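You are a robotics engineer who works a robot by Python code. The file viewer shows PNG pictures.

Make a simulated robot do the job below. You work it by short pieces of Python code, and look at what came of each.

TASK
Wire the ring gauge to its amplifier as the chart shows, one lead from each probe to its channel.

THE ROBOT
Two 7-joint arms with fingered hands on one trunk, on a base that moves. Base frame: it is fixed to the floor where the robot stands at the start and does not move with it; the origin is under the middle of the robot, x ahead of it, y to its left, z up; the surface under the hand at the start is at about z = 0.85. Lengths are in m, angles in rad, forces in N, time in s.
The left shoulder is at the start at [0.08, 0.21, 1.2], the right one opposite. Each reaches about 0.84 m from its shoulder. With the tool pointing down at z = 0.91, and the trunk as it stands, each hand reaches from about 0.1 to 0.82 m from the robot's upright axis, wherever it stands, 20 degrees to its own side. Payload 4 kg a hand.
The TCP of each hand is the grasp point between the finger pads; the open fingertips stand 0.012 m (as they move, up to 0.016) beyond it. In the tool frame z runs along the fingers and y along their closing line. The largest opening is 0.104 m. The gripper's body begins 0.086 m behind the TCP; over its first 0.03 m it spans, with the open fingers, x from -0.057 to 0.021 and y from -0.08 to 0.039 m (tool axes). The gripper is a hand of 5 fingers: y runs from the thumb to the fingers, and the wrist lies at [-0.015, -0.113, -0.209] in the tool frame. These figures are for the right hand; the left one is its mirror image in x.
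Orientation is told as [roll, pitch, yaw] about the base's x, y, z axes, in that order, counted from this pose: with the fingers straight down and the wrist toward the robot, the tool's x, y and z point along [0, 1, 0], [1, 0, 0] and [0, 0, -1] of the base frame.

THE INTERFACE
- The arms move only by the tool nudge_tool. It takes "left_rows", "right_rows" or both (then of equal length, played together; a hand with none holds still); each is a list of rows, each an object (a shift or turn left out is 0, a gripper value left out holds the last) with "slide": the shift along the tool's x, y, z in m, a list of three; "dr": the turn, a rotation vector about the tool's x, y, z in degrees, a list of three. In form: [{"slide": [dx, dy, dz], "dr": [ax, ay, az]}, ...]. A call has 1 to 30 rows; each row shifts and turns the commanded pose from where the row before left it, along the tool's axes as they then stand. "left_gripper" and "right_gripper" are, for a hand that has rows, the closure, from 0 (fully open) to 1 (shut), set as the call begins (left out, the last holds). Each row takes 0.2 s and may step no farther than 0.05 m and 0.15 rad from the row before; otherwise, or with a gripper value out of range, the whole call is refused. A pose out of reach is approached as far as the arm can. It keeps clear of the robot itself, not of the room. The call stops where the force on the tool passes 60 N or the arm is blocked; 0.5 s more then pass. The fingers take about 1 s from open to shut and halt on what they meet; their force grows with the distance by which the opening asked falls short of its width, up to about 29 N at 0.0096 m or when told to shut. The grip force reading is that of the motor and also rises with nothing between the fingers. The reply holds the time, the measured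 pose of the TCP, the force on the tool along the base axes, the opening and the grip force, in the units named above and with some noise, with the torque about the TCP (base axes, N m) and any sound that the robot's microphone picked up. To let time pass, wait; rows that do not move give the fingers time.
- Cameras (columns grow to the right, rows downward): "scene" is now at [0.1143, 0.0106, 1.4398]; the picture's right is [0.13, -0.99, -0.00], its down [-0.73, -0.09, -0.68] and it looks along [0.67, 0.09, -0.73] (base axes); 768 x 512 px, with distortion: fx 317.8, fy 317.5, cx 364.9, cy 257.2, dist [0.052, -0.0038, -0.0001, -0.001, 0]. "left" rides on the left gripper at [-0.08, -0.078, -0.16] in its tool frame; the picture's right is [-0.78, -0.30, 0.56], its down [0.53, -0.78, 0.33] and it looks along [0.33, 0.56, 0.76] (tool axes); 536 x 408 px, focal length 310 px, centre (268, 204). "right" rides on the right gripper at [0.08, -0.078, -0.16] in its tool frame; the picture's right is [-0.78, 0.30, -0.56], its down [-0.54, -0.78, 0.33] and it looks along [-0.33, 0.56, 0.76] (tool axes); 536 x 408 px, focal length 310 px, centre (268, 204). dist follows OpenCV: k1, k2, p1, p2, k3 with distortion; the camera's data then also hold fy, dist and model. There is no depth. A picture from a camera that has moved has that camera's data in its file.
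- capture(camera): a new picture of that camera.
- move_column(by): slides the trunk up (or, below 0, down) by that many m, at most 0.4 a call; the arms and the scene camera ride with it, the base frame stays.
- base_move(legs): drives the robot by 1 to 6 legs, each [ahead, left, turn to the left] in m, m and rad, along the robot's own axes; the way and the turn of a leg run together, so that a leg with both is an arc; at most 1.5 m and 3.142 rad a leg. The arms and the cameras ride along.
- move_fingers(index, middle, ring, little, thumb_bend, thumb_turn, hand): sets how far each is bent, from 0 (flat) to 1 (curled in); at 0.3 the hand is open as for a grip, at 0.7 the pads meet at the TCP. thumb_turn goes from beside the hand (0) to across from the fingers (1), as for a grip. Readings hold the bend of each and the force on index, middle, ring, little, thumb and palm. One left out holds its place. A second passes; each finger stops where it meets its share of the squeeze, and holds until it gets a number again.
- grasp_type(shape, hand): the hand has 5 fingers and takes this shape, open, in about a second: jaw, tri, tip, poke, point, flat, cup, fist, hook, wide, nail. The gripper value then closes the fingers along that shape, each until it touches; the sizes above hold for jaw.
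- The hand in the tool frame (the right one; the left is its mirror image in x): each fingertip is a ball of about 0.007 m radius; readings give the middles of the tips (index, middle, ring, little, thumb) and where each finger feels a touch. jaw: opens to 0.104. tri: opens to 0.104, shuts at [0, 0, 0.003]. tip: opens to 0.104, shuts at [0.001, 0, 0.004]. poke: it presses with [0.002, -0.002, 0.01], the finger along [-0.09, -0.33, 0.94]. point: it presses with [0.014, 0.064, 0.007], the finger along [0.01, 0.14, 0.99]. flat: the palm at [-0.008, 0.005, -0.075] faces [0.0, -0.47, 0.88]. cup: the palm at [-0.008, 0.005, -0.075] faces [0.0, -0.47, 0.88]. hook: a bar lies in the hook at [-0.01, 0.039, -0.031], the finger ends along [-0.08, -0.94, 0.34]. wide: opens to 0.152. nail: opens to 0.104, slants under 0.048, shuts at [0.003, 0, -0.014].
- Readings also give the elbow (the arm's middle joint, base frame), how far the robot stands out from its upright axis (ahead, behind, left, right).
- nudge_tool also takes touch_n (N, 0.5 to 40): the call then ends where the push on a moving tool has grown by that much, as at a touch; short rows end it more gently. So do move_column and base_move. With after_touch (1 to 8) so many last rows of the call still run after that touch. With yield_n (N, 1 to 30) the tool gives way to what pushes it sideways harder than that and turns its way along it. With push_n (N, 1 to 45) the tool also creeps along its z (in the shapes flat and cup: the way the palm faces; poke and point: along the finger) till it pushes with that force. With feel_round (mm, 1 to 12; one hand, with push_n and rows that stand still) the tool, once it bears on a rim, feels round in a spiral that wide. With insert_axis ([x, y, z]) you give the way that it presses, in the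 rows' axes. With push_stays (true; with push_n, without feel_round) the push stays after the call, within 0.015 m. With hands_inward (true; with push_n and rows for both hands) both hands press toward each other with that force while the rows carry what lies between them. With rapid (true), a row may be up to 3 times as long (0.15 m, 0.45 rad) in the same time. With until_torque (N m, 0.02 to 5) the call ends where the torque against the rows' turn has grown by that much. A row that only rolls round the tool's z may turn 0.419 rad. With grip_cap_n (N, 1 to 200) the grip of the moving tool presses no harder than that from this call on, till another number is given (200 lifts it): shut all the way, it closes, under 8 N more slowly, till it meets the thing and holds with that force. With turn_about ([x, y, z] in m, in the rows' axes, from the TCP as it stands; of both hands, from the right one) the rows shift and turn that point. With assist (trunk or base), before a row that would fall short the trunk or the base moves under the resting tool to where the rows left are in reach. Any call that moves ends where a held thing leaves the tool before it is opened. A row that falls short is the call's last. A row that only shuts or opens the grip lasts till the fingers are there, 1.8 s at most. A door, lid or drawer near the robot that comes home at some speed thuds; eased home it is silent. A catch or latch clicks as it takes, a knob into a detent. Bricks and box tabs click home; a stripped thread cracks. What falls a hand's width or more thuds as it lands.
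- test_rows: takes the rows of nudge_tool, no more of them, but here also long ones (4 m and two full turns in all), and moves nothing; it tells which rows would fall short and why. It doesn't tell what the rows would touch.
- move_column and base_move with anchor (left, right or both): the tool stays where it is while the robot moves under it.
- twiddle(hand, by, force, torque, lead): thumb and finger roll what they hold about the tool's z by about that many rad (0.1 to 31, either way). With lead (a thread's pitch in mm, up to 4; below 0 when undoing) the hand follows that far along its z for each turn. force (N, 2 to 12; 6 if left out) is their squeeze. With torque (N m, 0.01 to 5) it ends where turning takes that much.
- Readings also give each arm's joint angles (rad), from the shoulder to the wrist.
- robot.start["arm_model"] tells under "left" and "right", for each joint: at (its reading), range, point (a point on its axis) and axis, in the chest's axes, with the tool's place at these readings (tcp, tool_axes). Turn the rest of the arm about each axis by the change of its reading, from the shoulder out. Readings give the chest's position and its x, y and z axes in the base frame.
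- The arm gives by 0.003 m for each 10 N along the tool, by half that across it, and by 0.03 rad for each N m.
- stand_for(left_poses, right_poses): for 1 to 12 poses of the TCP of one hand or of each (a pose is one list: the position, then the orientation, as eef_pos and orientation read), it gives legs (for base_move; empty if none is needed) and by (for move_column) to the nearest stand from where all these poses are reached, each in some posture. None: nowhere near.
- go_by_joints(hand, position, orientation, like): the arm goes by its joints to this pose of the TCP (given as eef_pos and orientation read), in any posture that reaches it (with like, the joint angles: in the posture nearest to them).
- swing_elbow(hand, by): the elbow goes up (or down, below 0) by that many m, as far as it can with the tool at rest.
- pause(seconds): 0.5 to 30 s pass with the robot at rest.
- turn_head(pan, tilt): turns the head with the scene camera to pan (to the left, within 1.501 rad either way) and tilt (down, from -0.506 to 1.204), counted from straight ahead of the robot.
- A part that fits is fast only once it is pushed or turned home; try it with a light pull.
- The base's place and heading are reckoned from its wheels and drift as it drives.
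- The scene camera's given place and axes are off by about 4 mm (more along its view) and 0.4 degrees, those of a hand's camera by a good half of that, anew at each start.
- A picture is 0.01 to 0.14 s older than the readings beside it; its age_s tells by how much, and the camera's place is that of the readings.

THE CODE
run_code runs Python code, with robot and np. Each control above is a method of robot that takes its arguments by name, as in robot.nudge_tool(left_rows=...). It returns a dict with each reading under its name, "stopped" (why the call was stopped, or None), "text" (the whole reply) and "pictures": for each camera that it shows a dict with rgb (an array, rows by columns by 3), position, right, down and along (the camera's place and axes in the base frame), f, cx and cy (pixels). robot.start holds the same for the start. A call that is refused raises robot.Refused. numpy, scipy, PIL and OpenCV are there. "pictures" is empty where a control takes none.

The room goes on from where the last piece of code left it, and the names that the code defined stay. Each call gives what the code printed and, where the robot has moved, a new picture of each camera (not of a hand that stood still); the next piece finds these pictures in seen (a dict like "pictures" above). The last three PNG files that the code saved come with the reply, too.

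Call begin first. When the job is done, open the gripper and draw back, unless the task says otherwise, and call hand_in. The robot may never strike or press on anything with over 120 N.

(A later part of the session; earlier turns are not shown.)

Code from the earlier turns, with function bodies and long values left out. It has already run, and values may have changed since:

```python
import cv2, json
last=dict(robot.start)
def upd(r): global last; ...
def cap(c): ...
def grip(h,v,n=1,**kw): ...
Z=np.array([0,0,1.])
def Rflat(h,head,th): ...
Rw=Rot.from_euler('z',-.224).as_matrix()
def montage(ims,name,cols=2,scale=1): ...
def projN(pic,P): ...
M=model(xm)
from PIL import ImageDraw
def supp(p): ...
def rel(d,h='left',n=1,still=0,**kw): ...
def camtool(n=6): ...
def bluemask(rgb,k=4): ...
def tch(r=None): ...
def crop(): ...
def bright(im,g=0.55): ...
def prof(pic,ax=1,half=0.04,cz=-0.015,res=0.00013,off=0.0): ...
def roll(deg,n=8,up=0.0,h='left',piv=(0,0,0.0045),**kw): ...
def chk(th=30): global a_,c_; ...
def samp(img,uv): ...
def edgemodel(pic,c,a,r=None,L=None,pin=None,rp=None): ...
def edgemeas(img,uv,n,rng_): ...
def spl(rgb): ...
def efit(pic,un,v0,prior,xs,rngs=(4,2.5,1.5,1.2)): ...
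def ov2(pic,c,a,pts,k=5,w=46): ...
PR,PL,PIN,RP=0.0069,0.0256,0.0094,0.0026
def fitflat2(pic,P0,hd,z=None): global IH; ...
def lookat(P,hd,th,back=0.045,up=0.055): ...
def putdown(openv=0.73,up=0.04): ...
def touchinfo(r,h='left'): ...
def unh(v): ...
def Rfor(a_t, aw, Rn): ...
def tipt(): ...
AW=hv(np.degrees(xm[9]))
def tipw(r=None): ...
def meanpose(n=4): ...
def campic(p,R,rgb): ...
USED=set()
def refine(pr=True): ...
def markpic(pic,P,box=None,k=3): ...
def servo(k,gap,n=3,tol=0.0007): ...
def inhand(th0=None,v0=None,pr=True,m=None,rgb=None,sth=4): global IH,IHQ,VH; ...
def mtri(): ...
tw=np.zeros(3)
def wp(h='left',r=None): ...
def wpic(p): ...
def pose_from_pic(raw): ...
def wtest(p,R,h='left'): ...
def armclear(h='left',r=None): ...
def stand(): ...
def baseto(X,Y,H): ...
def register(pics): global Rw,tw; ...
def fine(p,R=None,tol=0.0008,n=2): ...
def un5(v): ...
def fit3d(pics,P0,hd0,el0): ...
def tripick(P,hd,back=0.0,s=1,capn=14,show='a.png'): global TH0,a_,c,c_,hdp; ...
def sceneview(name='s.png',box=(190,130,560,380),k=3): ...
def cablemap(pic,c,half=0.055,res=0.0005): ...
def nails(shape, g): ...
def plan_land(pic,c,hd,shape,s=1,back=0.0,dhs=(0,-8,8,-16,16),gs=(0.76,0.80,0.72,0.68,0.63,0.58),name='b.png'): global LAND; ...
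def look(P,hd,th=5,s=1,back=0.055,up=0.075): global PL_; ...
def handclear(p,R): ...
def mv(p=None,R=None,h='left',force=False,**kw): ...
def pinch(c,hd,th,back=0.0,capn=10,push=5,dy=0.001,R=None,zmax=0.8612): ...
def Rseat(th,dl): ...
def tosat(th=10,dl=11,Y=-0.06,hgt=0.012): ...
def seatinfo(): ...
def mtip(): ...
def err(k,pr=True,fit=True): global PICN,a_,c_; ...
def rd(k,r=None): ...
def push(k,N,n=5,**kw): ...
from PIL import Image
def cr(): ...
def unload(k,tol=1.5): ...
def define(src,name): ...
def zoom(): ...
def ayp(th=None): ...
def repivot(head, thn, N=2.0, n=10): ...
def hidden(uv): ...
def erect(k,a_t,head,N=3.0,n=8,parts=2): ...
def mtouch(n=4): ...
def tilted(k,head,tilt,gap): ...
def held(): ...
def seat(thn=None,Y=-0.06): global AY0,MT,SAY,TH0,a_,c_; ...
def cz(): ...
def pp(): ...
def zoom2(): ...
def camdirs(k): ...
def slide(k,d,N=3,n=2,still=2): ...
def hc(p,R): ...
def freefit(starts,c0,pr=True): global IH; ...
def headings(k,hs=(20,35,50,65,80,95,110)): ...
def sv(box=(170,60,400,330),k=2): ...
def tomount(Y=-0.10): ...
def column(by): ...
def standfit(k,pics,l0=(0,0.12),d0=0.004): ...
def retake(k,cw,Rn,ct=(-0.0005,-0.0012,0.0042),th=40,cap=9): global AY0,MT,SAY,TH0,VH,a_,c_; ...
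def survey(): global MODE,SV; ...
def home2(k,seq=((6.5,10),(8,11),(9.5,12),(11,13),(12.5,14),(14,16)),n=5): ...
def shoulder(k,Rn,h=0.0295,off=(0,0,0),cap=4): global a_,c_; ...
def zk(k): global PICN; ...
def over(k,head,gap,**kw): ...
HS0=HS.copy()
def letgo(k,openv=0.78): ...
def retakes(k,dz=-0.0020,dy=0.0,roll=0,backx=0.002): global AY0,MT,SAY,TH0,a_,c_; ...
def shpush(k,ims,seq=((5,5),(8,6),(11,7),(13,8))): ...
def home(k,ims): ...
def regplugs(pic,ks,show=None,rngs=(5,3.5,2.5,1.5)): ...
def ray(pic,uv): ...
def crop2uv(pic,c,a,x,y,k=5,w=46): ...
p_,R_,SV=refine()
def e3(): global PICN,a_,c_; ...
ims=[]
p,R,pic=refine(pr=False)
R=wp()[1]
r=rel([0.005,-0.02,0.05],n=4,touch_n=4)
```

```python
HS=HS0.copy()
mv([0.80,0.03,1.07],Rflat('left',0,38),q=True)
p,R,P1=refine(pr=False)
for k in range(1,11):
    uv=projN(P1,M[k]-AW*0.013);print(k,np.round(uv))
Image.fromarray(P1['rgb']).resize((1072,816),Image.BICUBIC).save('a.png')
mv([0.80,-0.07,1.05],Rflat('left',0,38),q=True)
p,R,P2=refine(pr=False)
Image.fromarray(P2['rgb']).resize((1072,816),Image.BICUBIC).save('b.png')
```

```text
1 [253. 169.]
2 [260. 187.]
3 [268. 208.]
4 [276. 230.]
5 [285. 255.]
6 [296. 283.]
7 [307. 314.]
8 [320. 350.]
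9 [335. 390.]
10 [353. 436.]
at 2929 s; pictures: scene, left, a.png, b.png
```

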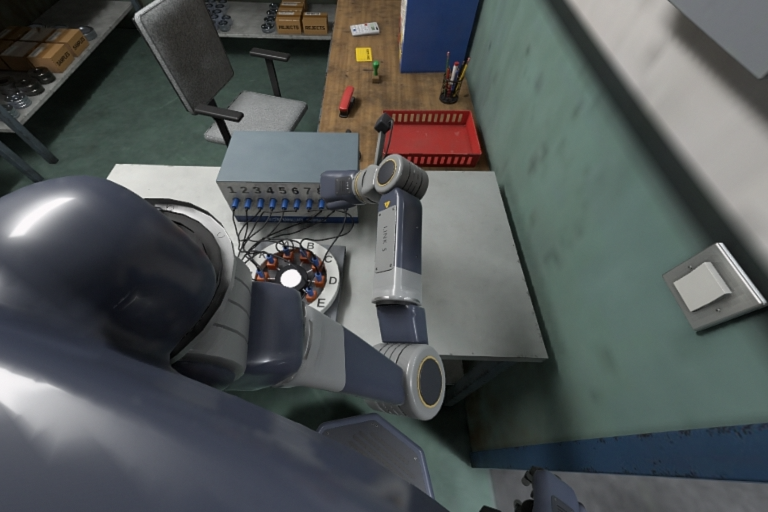

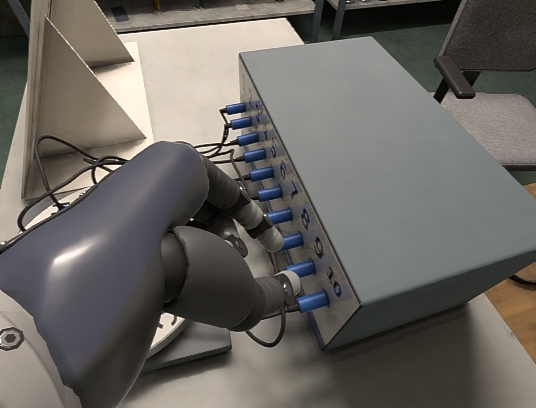

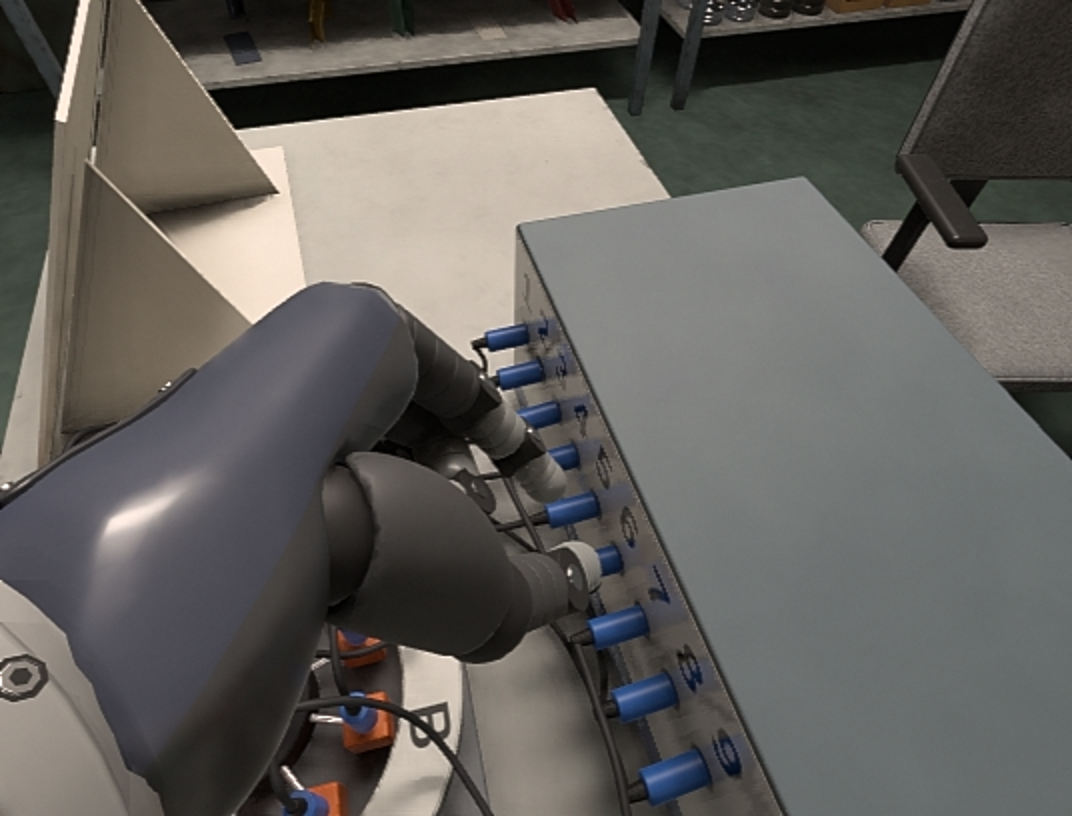

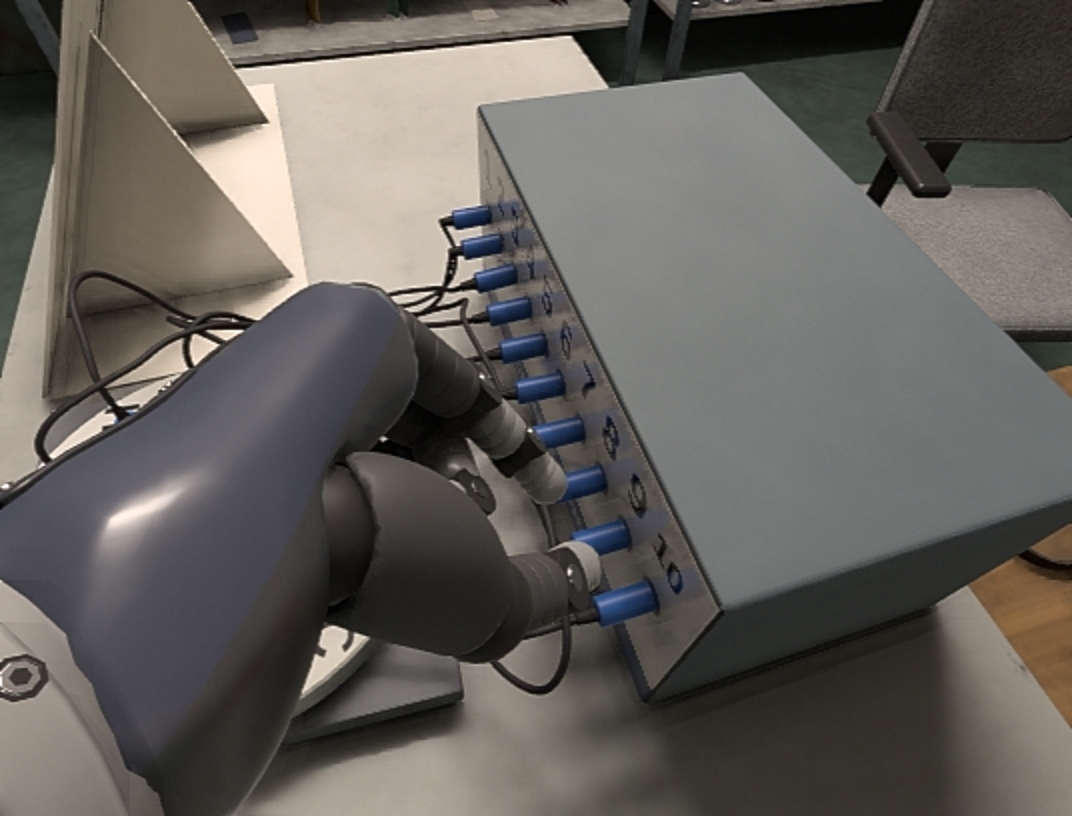

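```python
mv([0.76,0.02,1.09],Rflat('left',-30,25),q=True)
survey()
Image.fromarray(SV['rgb']).resize((1340,1020),Image.BICUBIC).save('a.png')
```

```text
refine [] [0. 0. 0. 0. 0. 0.] res None
at 2935 s; pictures: scene, left, t.png, a.png
```

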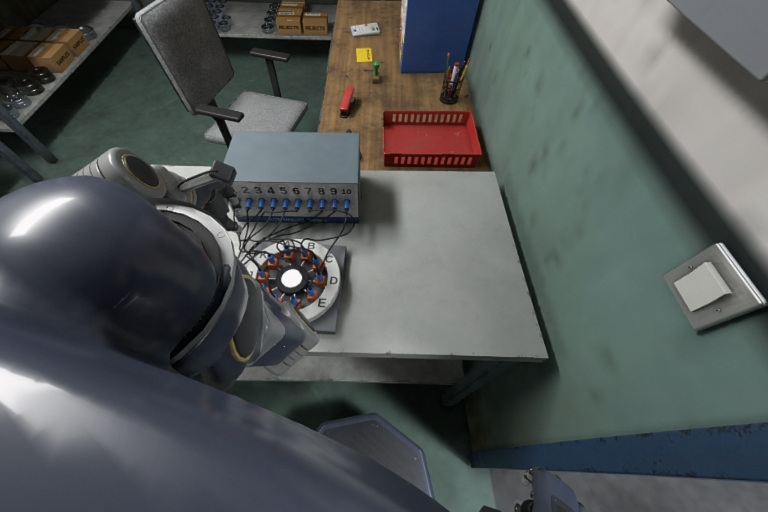

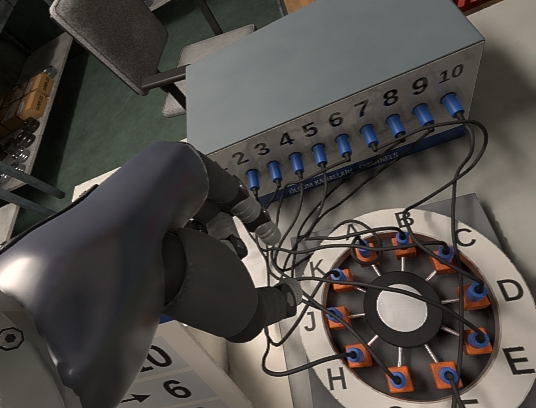

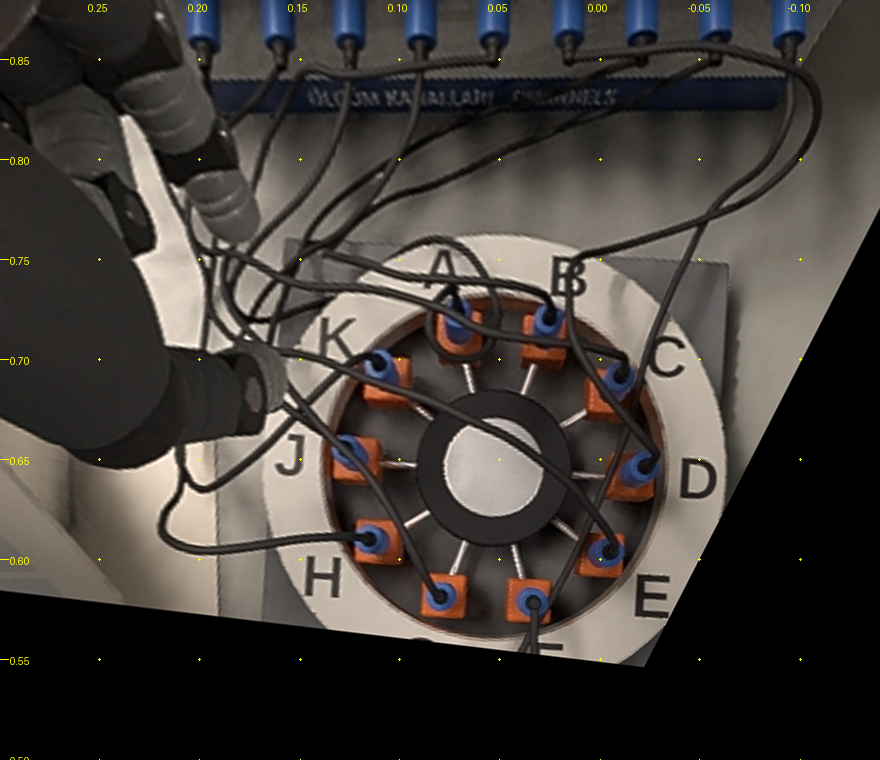

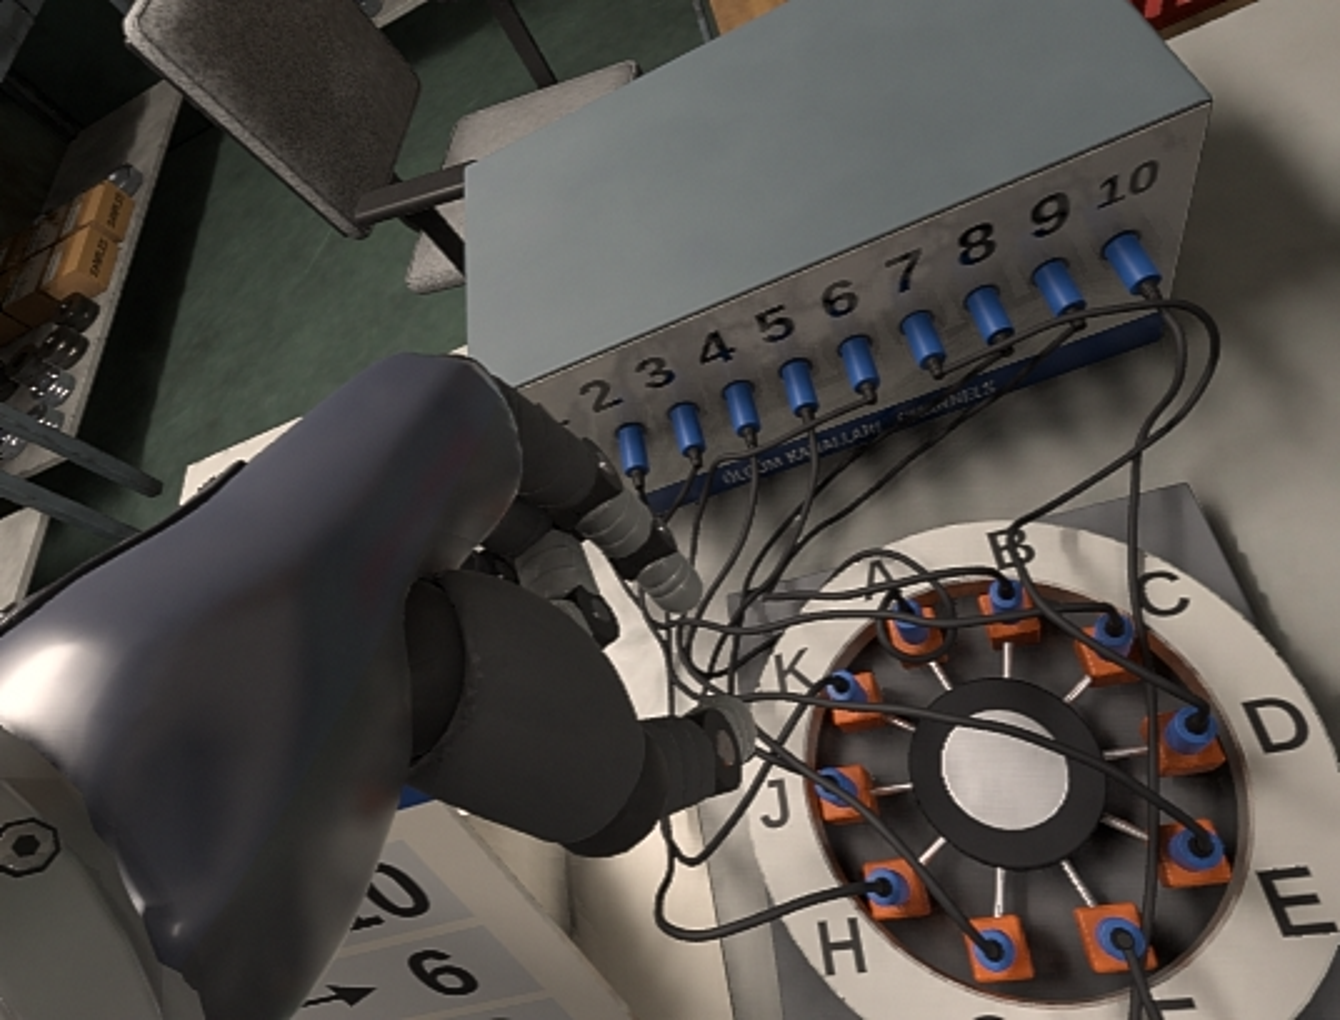

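```python
print(wp()[0], last.get('base_position'), [k for k in last.keys()])
for P,hd,th in (([0.56,-0.13,1.02],0,38),([0.58,-0.15,1.02],10,30),([0.60,-0.16,1.0],20,30),([0.62,-0.18,1.0],30,30),([0.56,-0.10,1.02],0,25)):
    R=Rflat('left',hd,th);pic=campic(np.array(P),R,None)
    print(P,hd,th,wtest(P,R),handclear(P,R)[0]);print('   cam',np.round(pic['position'],2),{k:np.round(projN(pic,M[k])).tolist() for k in 'ACEFHK'})
```

```text
[0.6579 0.118  1.0999] None ['stopped', 'text', 'clock', 'left_eef_pos', 'left_orientation', 'left_contact_force', 'left_moment', 'left_finger_gap', 'left_gripper_force', 'left_shape', 'left_bend', 'left_finger forces', 'left_fingertips', 'left_joint angles', 'left_elbow', 'right_eef_pos', 'right_orientation', 'right_contact_force', 'right_moment', 'right_finger_gap', 'right_gripper_force', 'right_shape', 'right_bend', 'right_finger forces', 'right_fingertips', 'right_joint angles', 'right_elbow', "left joints allow a turn about the tool's z of", 'trunk travel left (down, up)', 'robot x, y, heading', 'stands out', 'chest position', 'chest axes', 'head pan, tilt', 'pictures']
[0.56, -0.13, 1.02] 0 38 left hand would fall short: row 2, 3, 4, 5 (row 2: the arm would meet the robot's body; short by 0.019 m and 0.105 rad; another posture of the arm reaches the last pose; with assist the robot looks for a place from which the rows are in reach) (0.1385, 'plugE', 'iDIP')
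   cam [ 0.52 -0.21  1.19] {'A': [331.0, 143.0], 'C': [334.0, 189.0], 'E': [270.0, 201.0], 'F': [243.0, 182.0], 'H': [250.0, 137.0], 'K': [306.0, 129.0]}
[0.58, -0.15, 1.02] 10 30 every row is in reach (0.1487, 'ring', 'iDIP')
   cam [ 0.58 -0.23  1.2 ] {'A': [358.0, 128.0], 'C': [353.0, 176.0], 'E': [284.0, 184.0], 'F': [262.0, 165.0], 'H': [276.0, 121.0], 'K': [334.0, 113.0]}
[0.6, -0.16, 1.0] 20 30 every row is in reach (0.135, 'ring', 'iDIP')
   cam [ 0.62 -0.24  1.18] {'A': [378.0, 121.0], 'C': [362.0, 169.0], 'E': [289.0, 168.0], 'F': [270.0, 146.0], 'H': [294.0, 104.0], 'K': [356.0, 103.0]}
[0.62, -0.18, 1.0] 30 30 left hand would fall short: row 7 (row 7: joint 1 at its end (1 is at the shoulder); short by 0.034 m and 0.209 rad; another posture of the arm reaches the last pose; with assist the robot looks for a place from which the rows are in reach) (0.1462, 'ring', 'iDIP')
   cam [ 0.65 -0.25  1.18] {'A': [397.0, 121.0], 'C': [369.0, 165.0], 'E': [298.0, 155.0], 'F': [285.0, 132.0], 'H': [316.0, 95.0], 'K': [378.0, 101.0]}
[0.56, -0.1, 1.02] 0 25 every row is in reach (0.1203, 'plugE', 'iDIP')
   cam [ 0.56 -0.18  1.2 ] {'A': [364.0, 133.0], 'C': [371.0, 187.0], 'E': [301.0, 209.0], 'F': [272.0, 192.0], 'H': [275.0, 140.0], 'K': [335.0, 121.0]}
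at 2935 s; pictures: scene
```

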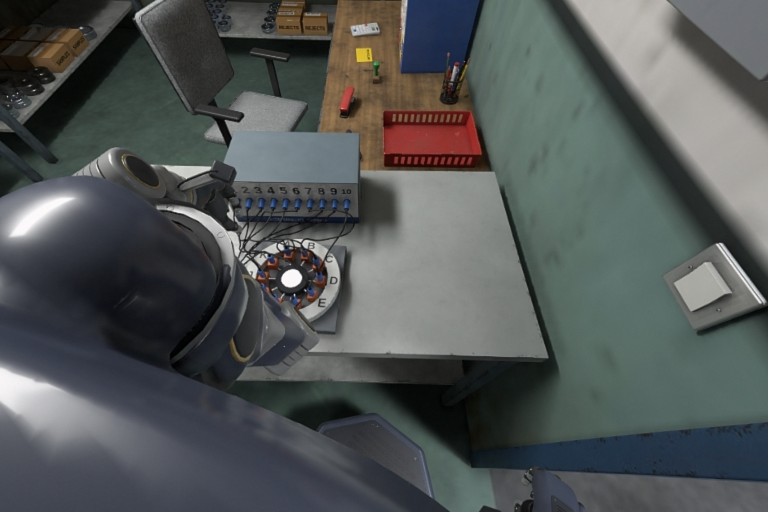

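```python
mv([0.66,0.02,1.12],Rflat('left',-40,20),q=True)
mv([0.60,-0.12,1.10],Rflat('left',0,28),q=True)
mv([0.59,-0.14,1.0],Rflat('left',10,30),q=True)
touchinfo(last)
p,R,P3=refine(pr=False)
vv=regplugs(P3,list('ABCDEFGHJK'))
Image.fromarray(P3['rgb'][70:240,220:420]).resize((1200,1020),Image.BICUBIC).save('a.png')
ims=[]
for k in 'ABCDEFGHJK':
    c=M[k]+vv+Z*(PL/2+0.0003);uv,n=edgemodel(P3,c,-Z);q=projN(P3,c);x0,y0=int(q[0])-20,int(q[1])-24
    im=Image.fromarray(P3['rgb'][y0:y0+48,x0:x0+40]).resize((240,288),Image.BICUBIC);d=ImageDraw.Draw(im)
    for a_,b_ in (uv-[x0,y0]+.5)*6-.5: d.point((a_,b_),fill=(255,255,0))
    d.text((4,4),k,fill=(255,255,0));ims.append(np.array(im))
montage(ims,'b.png',5)
```

```text
pp [ 0.5929 -0.1406  0.9961] F [-0.1 -0.6 -1. ] ff [0.0, 0.0, 0.1, 0.1, 0.0, 0.0] touch [] 
seen minus model [0.3 2.1 0.5]
at 2943 s; pictures: scene, left, a.png, b.png
```

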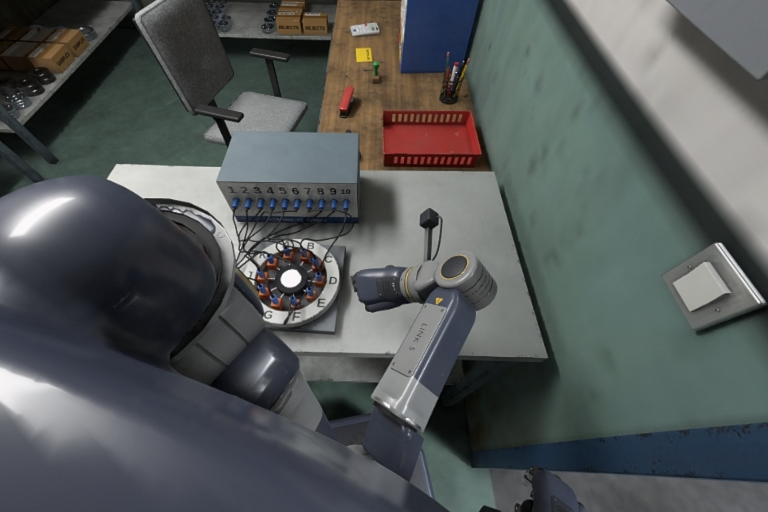

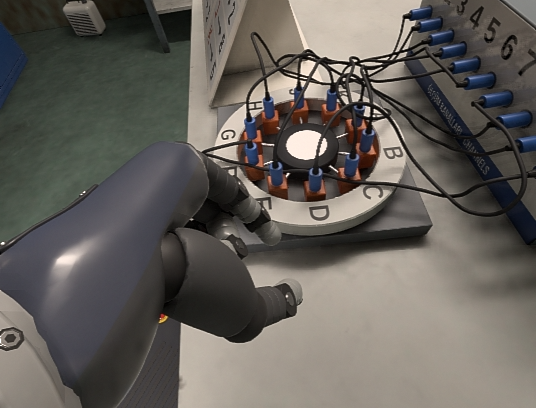

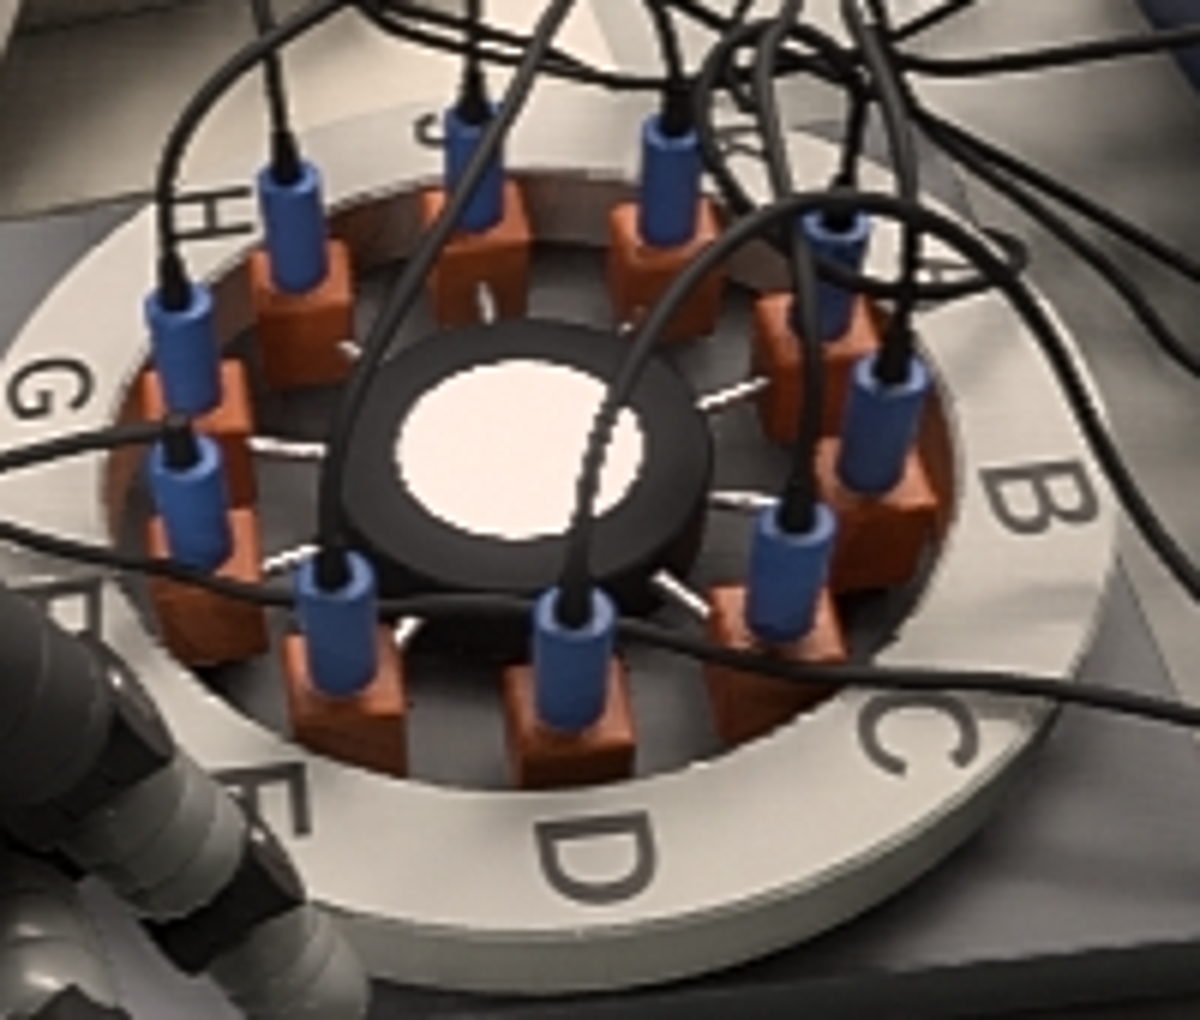

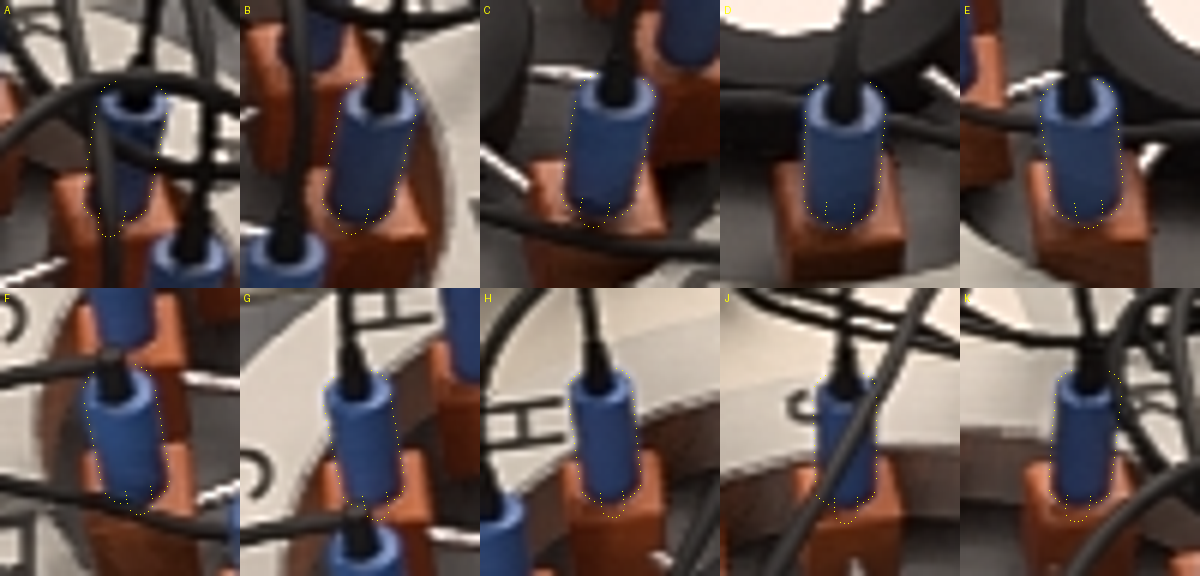

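```python
mv([0.58,-0.16,1.10],Rflat('left',0,25),q=True)
r=grip('left',0.0,n=4);touchinfo(r)
print(last['robot x, y, heading'],last['head pan, tilt'],last['stands out'],last['chest position'],last['left_elbow'],last['right_elbow'],last['right_eef_pos'],last['right_finger_gap'],last['right_shape'])
print(Rw,tw)
for P,hd,th in (([0.45,0.10,1.10],-40,50),([0.42,0.15,1.10],-50,50),([0.45,0.12,1.08],-30,55),([0.45,0.05,1.10],-30,55),([0.40,0.20,1.10],-60,45),([0.42,0.10,1.10],-20,60)):
    R=Rflat('left',hd,th);pic=campic(np.array(P),R,None)
    print(P,hd,th,wtest(P,R)[:110],handclear(P,R)[0]);print('   cam',np.round(pic['position'],2),np.round(pic['along'],2),np.round(projN(pic,np.array([[.53,.2,.85],[.665,.2,1.11],[.665,.55,1.11],[.53,.55,.85]]))).tolist())
```

```text
pp [ 0.5795 -0.1599  1.0967] F [-0.   0.1  0. ] ff [0.0, 0.0, 0.1, 0.1, 0.0, 0.0] touch [] 
[0.1946, -0.0753, -0.373] [0.62, 1.0] [0.404, 0.27, 0.285, 0.279] [0.1973, -0.0769, 1.346] [0.2511, -0.1272, 1.1669] [-0.0231, -0.1977, 1.1704] [0.3275, -0.3588, 0.8384] 0.024 tip
[[ 0.9759  0.2181  0.    ]
 [-0.2181  0.9759  0.    ]
 [ 0.      0.      1.    ]] [-0.0001 -0.0011 -0.    ]
[0.45, 0.1, 1.1] -40 50 left hand would fall short: row 1, 2, 3 (row 1: joint 1, 6 at its end (1 is at the shoulder); short by 0.037 m (0.1855, 'chart', 'iDIP')
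   cam [0.35 0.09 1.26] [ 0.64  0.19 -0.75] [[201.0, 266.0], [300.0, 67.0], [73.0, -55.0], [35.0, 144.0]]
[0.42, 0.15, 1.1] -50 50 left hand would fall short: row 1, 2, 3, 4 (row 1: joint 1, 6 at its end (1 is at the shoulder); short by 0.02 (0.1953, 'chart', 'iDIP')
   cam [0.31 0.15 1.26] [ 0.66  0.07 -0.75] [[227.0, 269.0], [313.0, 65.0], [48.0, -50.0], [25.0, 168.0]]
[0.45, 0.12, 1.08] -30 55 left hand would fall short: row 1, 2, 3, 4 (row 1: joint 1, 6 at its end (1 is at the shoulder); short by 0.01 (0.1736, 'chart', 'iDIP')
   cam [0.34 0.09 1.23] [ 0.65  0.26 -0.71] [[214.0, 270.0], [355.0, 82.0], [153.0, -60.0], [75.0, 122.0]]
[0.45, 0.05, 1.1] -30 55 left hand would fall short: row 1, 2, 3 (row 1: joint 1, 6 at its end (1 is at the shoulder); short by 0.028 m (0.2071, 'plugG', 'iDIP')
   cam [0.34 0.02 1.25] [ 0.65  0.26 -0.71] [[180.0, 243.0], [299.0, 65.0], [123.0, -63.0], [55.0, 108.0]]
[0.4, 0.2, 1.1] -60 45 left hand would fall short: row 1, 2, 3, 4, 5 (row 1: joint 1, 6 at its end (1 is at the shoulder); short by 0 (0.2078, 'chart', 'iDIP')
   cam [0.3  0.21 1.27] [ 0.63  0.01 -0.78] [[263.0, 263.0], [323.0, 52.0], [26.0, -26.0], [41.0, 202.0]]
[0.42, 0.1, 1.1] -20 60 left hand would fall short: row 1, 2, 3, 4 (row 1: joint 1, 6 at its end (1 is at the shoulder); short by 0.01 (0.218, 'chart', 'iDIP')
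   cam [0.3  0.06 1.25] [ 0.65  0.35 -0.67] [[219.0, 263.0], [371.0, 115.0], [220.0, -23.0], [123.0, 115.0]]
at 2950 s; pictures: scene, left
```

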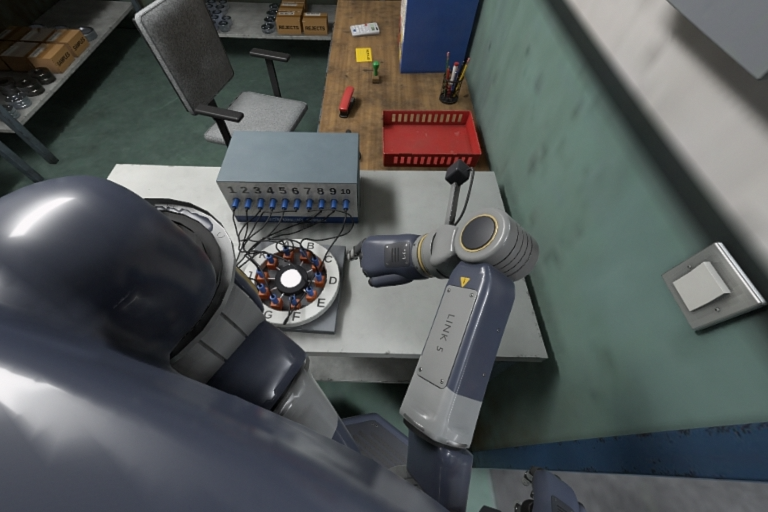

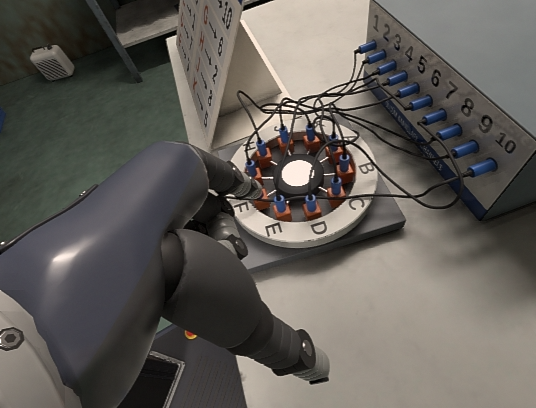

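```python
r=upd(robot.base_move(legs=[[-0.2086,0,0]]));print(r['stopped'],r['robot x, y, heading'])
if not r['stopped']:
    r=upd(robot.base_move(legs=[[0,0,0.373]]));print(r['stopped'],r['robot x, y, heading'])
r=upd(robot.turn_head(pan=0.55,tilt=0.7));print(r['stopped'],r.get('heard'))
print(wp()[0],wp('right')[0])
s=cap('scene');Image.fromarray(s['rgb']).resize((1536,1024),Image.BICUBIC).save('a.png')
```

```text
None [0.0065, -0.0009, -0.381]
None [0.0093, 0.0006, -0.015]
None None
[0.3984 0.1016 1.1014] [ 0.1745 -0.2648  0.8385]
at 2955 s; pictures: scene, right, left, a.png
```

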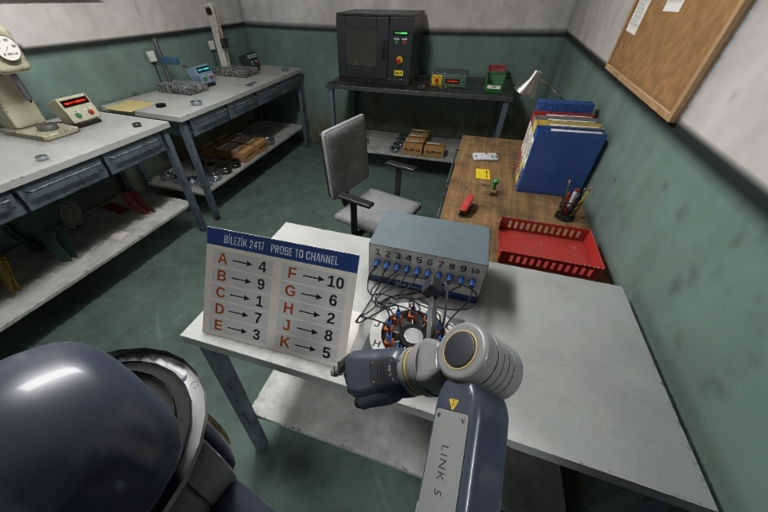

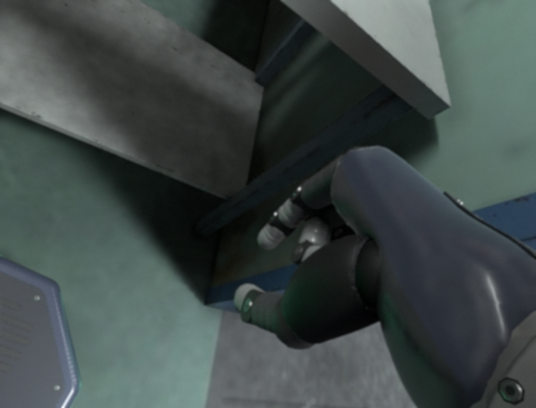

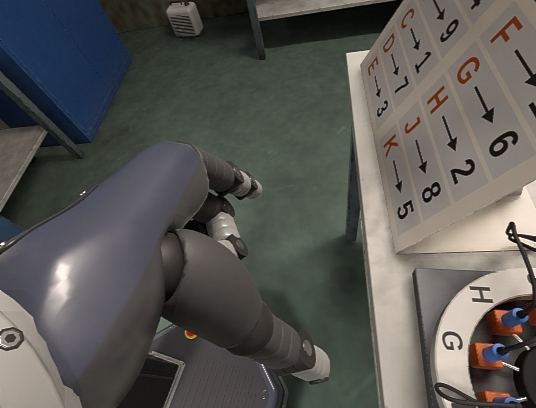

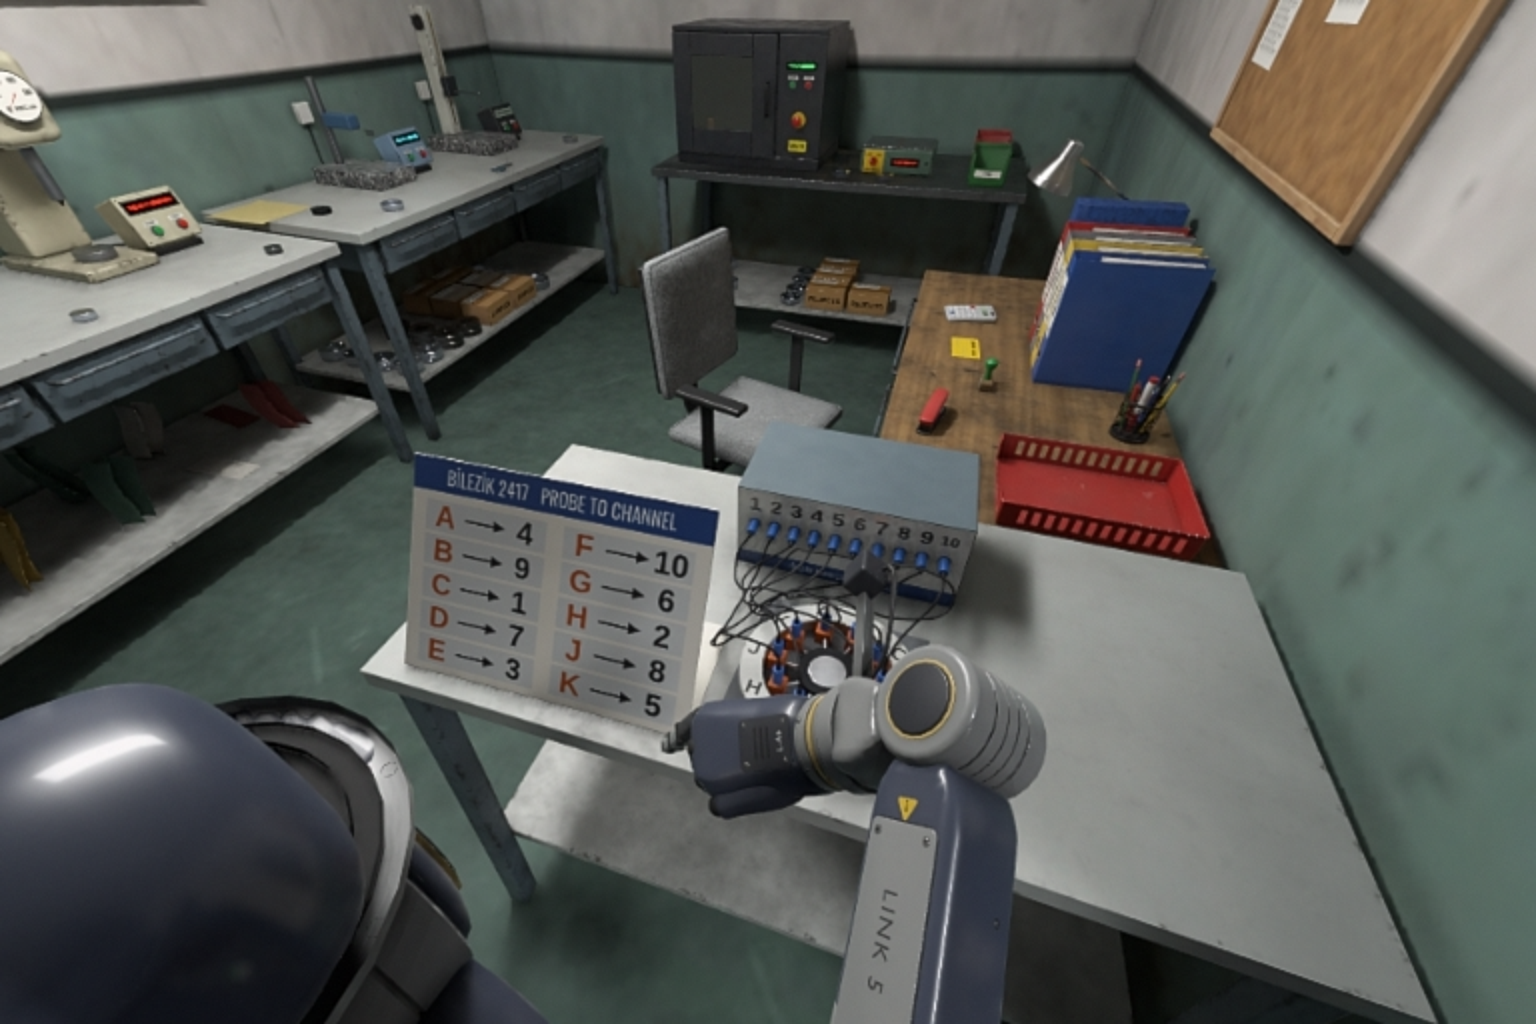

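```python
r=upd(robot.nudge_tool(right_rows=[{}]*4,right_gripper=0.0));print(r['stopped'],r['right_finger_gap'],r['left_finger_gap'])
r=upd(robot.turn_head(pan=0.3,tilt=0.85))
r=upd(robot.pause(seconds=5));print(r.get('heard'),r['left_finger forces'],r['right_finger forces'])
s=cap('scene');Image.fromarray(s['rgb'][110:360,130:480]).resize((1400,1000),Image.BICUBIC).save('a.png')
```

```text
None 0.0978 0.0988
None [0.0, 0.1, 0.1, 0.0, 0.1, 0.0] [0.0, 0.0, 0.0, 0.0, 0.0, 0.0]
at 2967 s; pictures: scene, right, a.png
```

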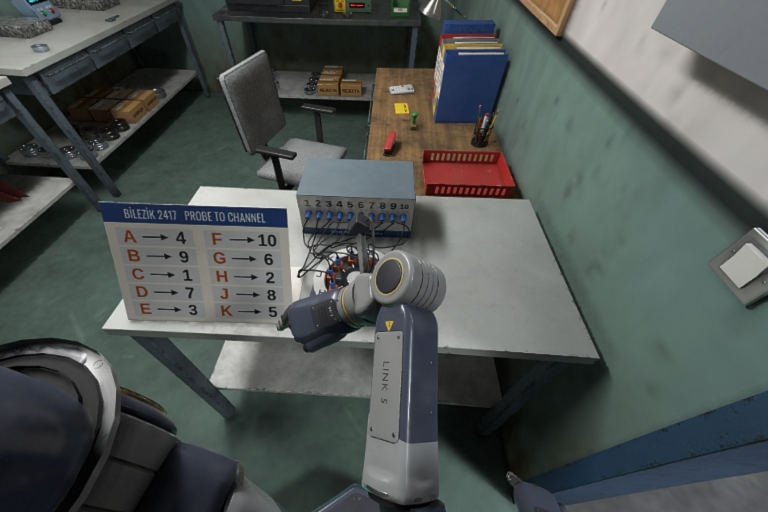

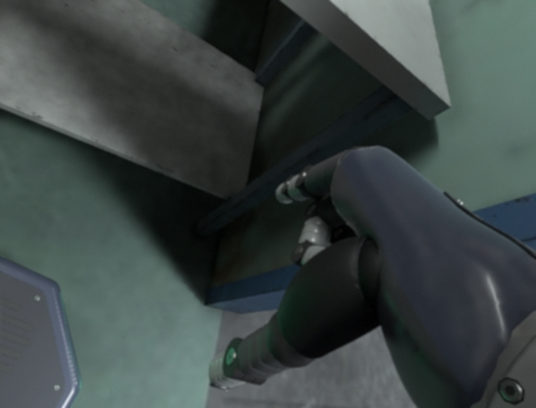

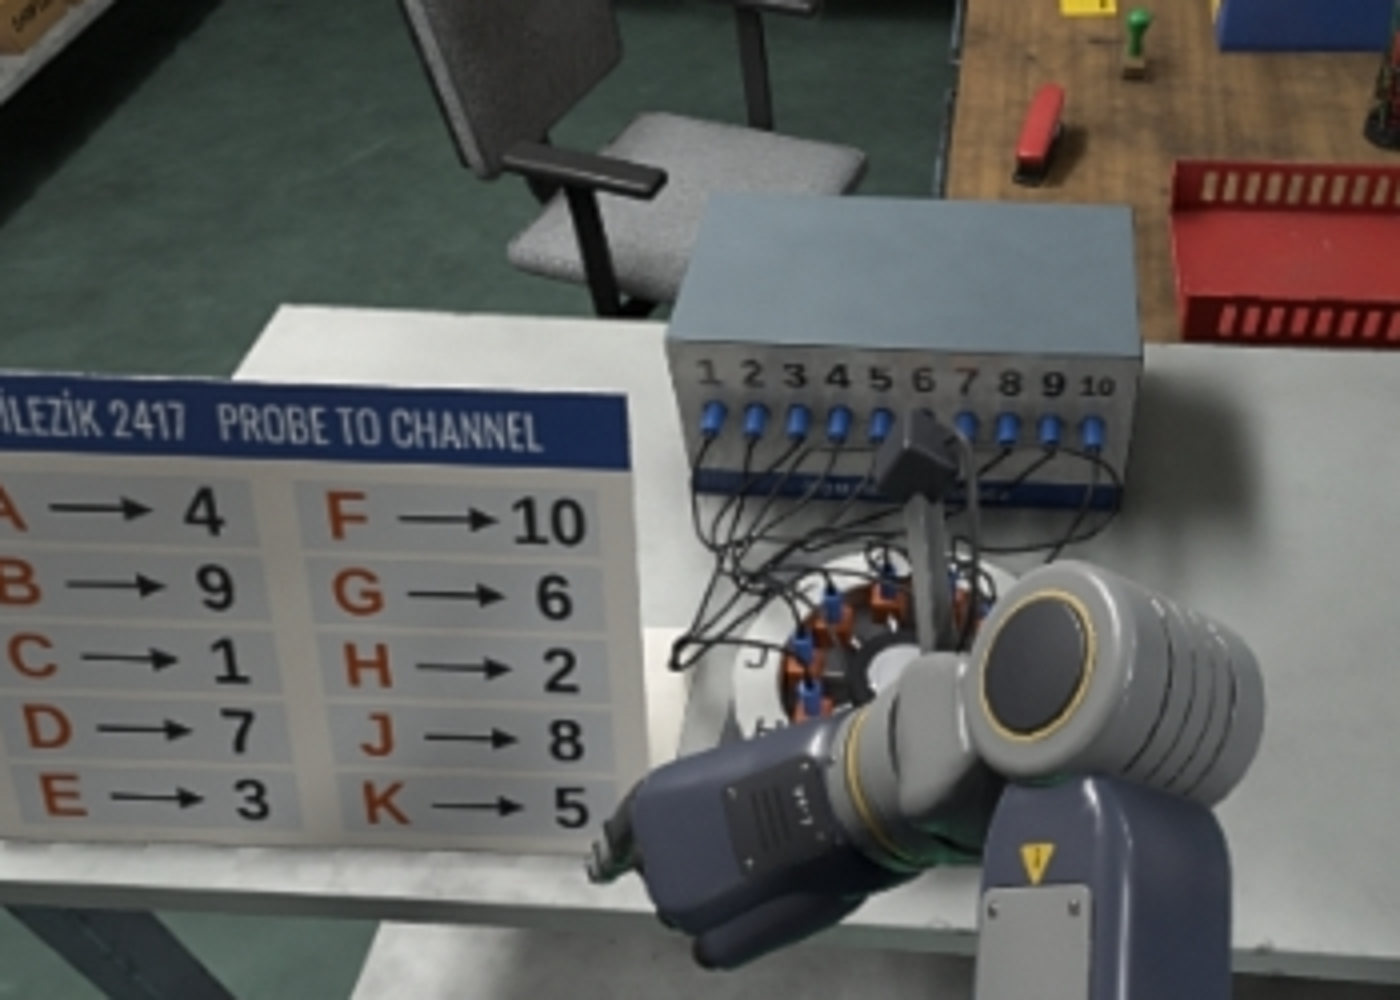

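Request:
hand_in()

```text
Handed in.
```

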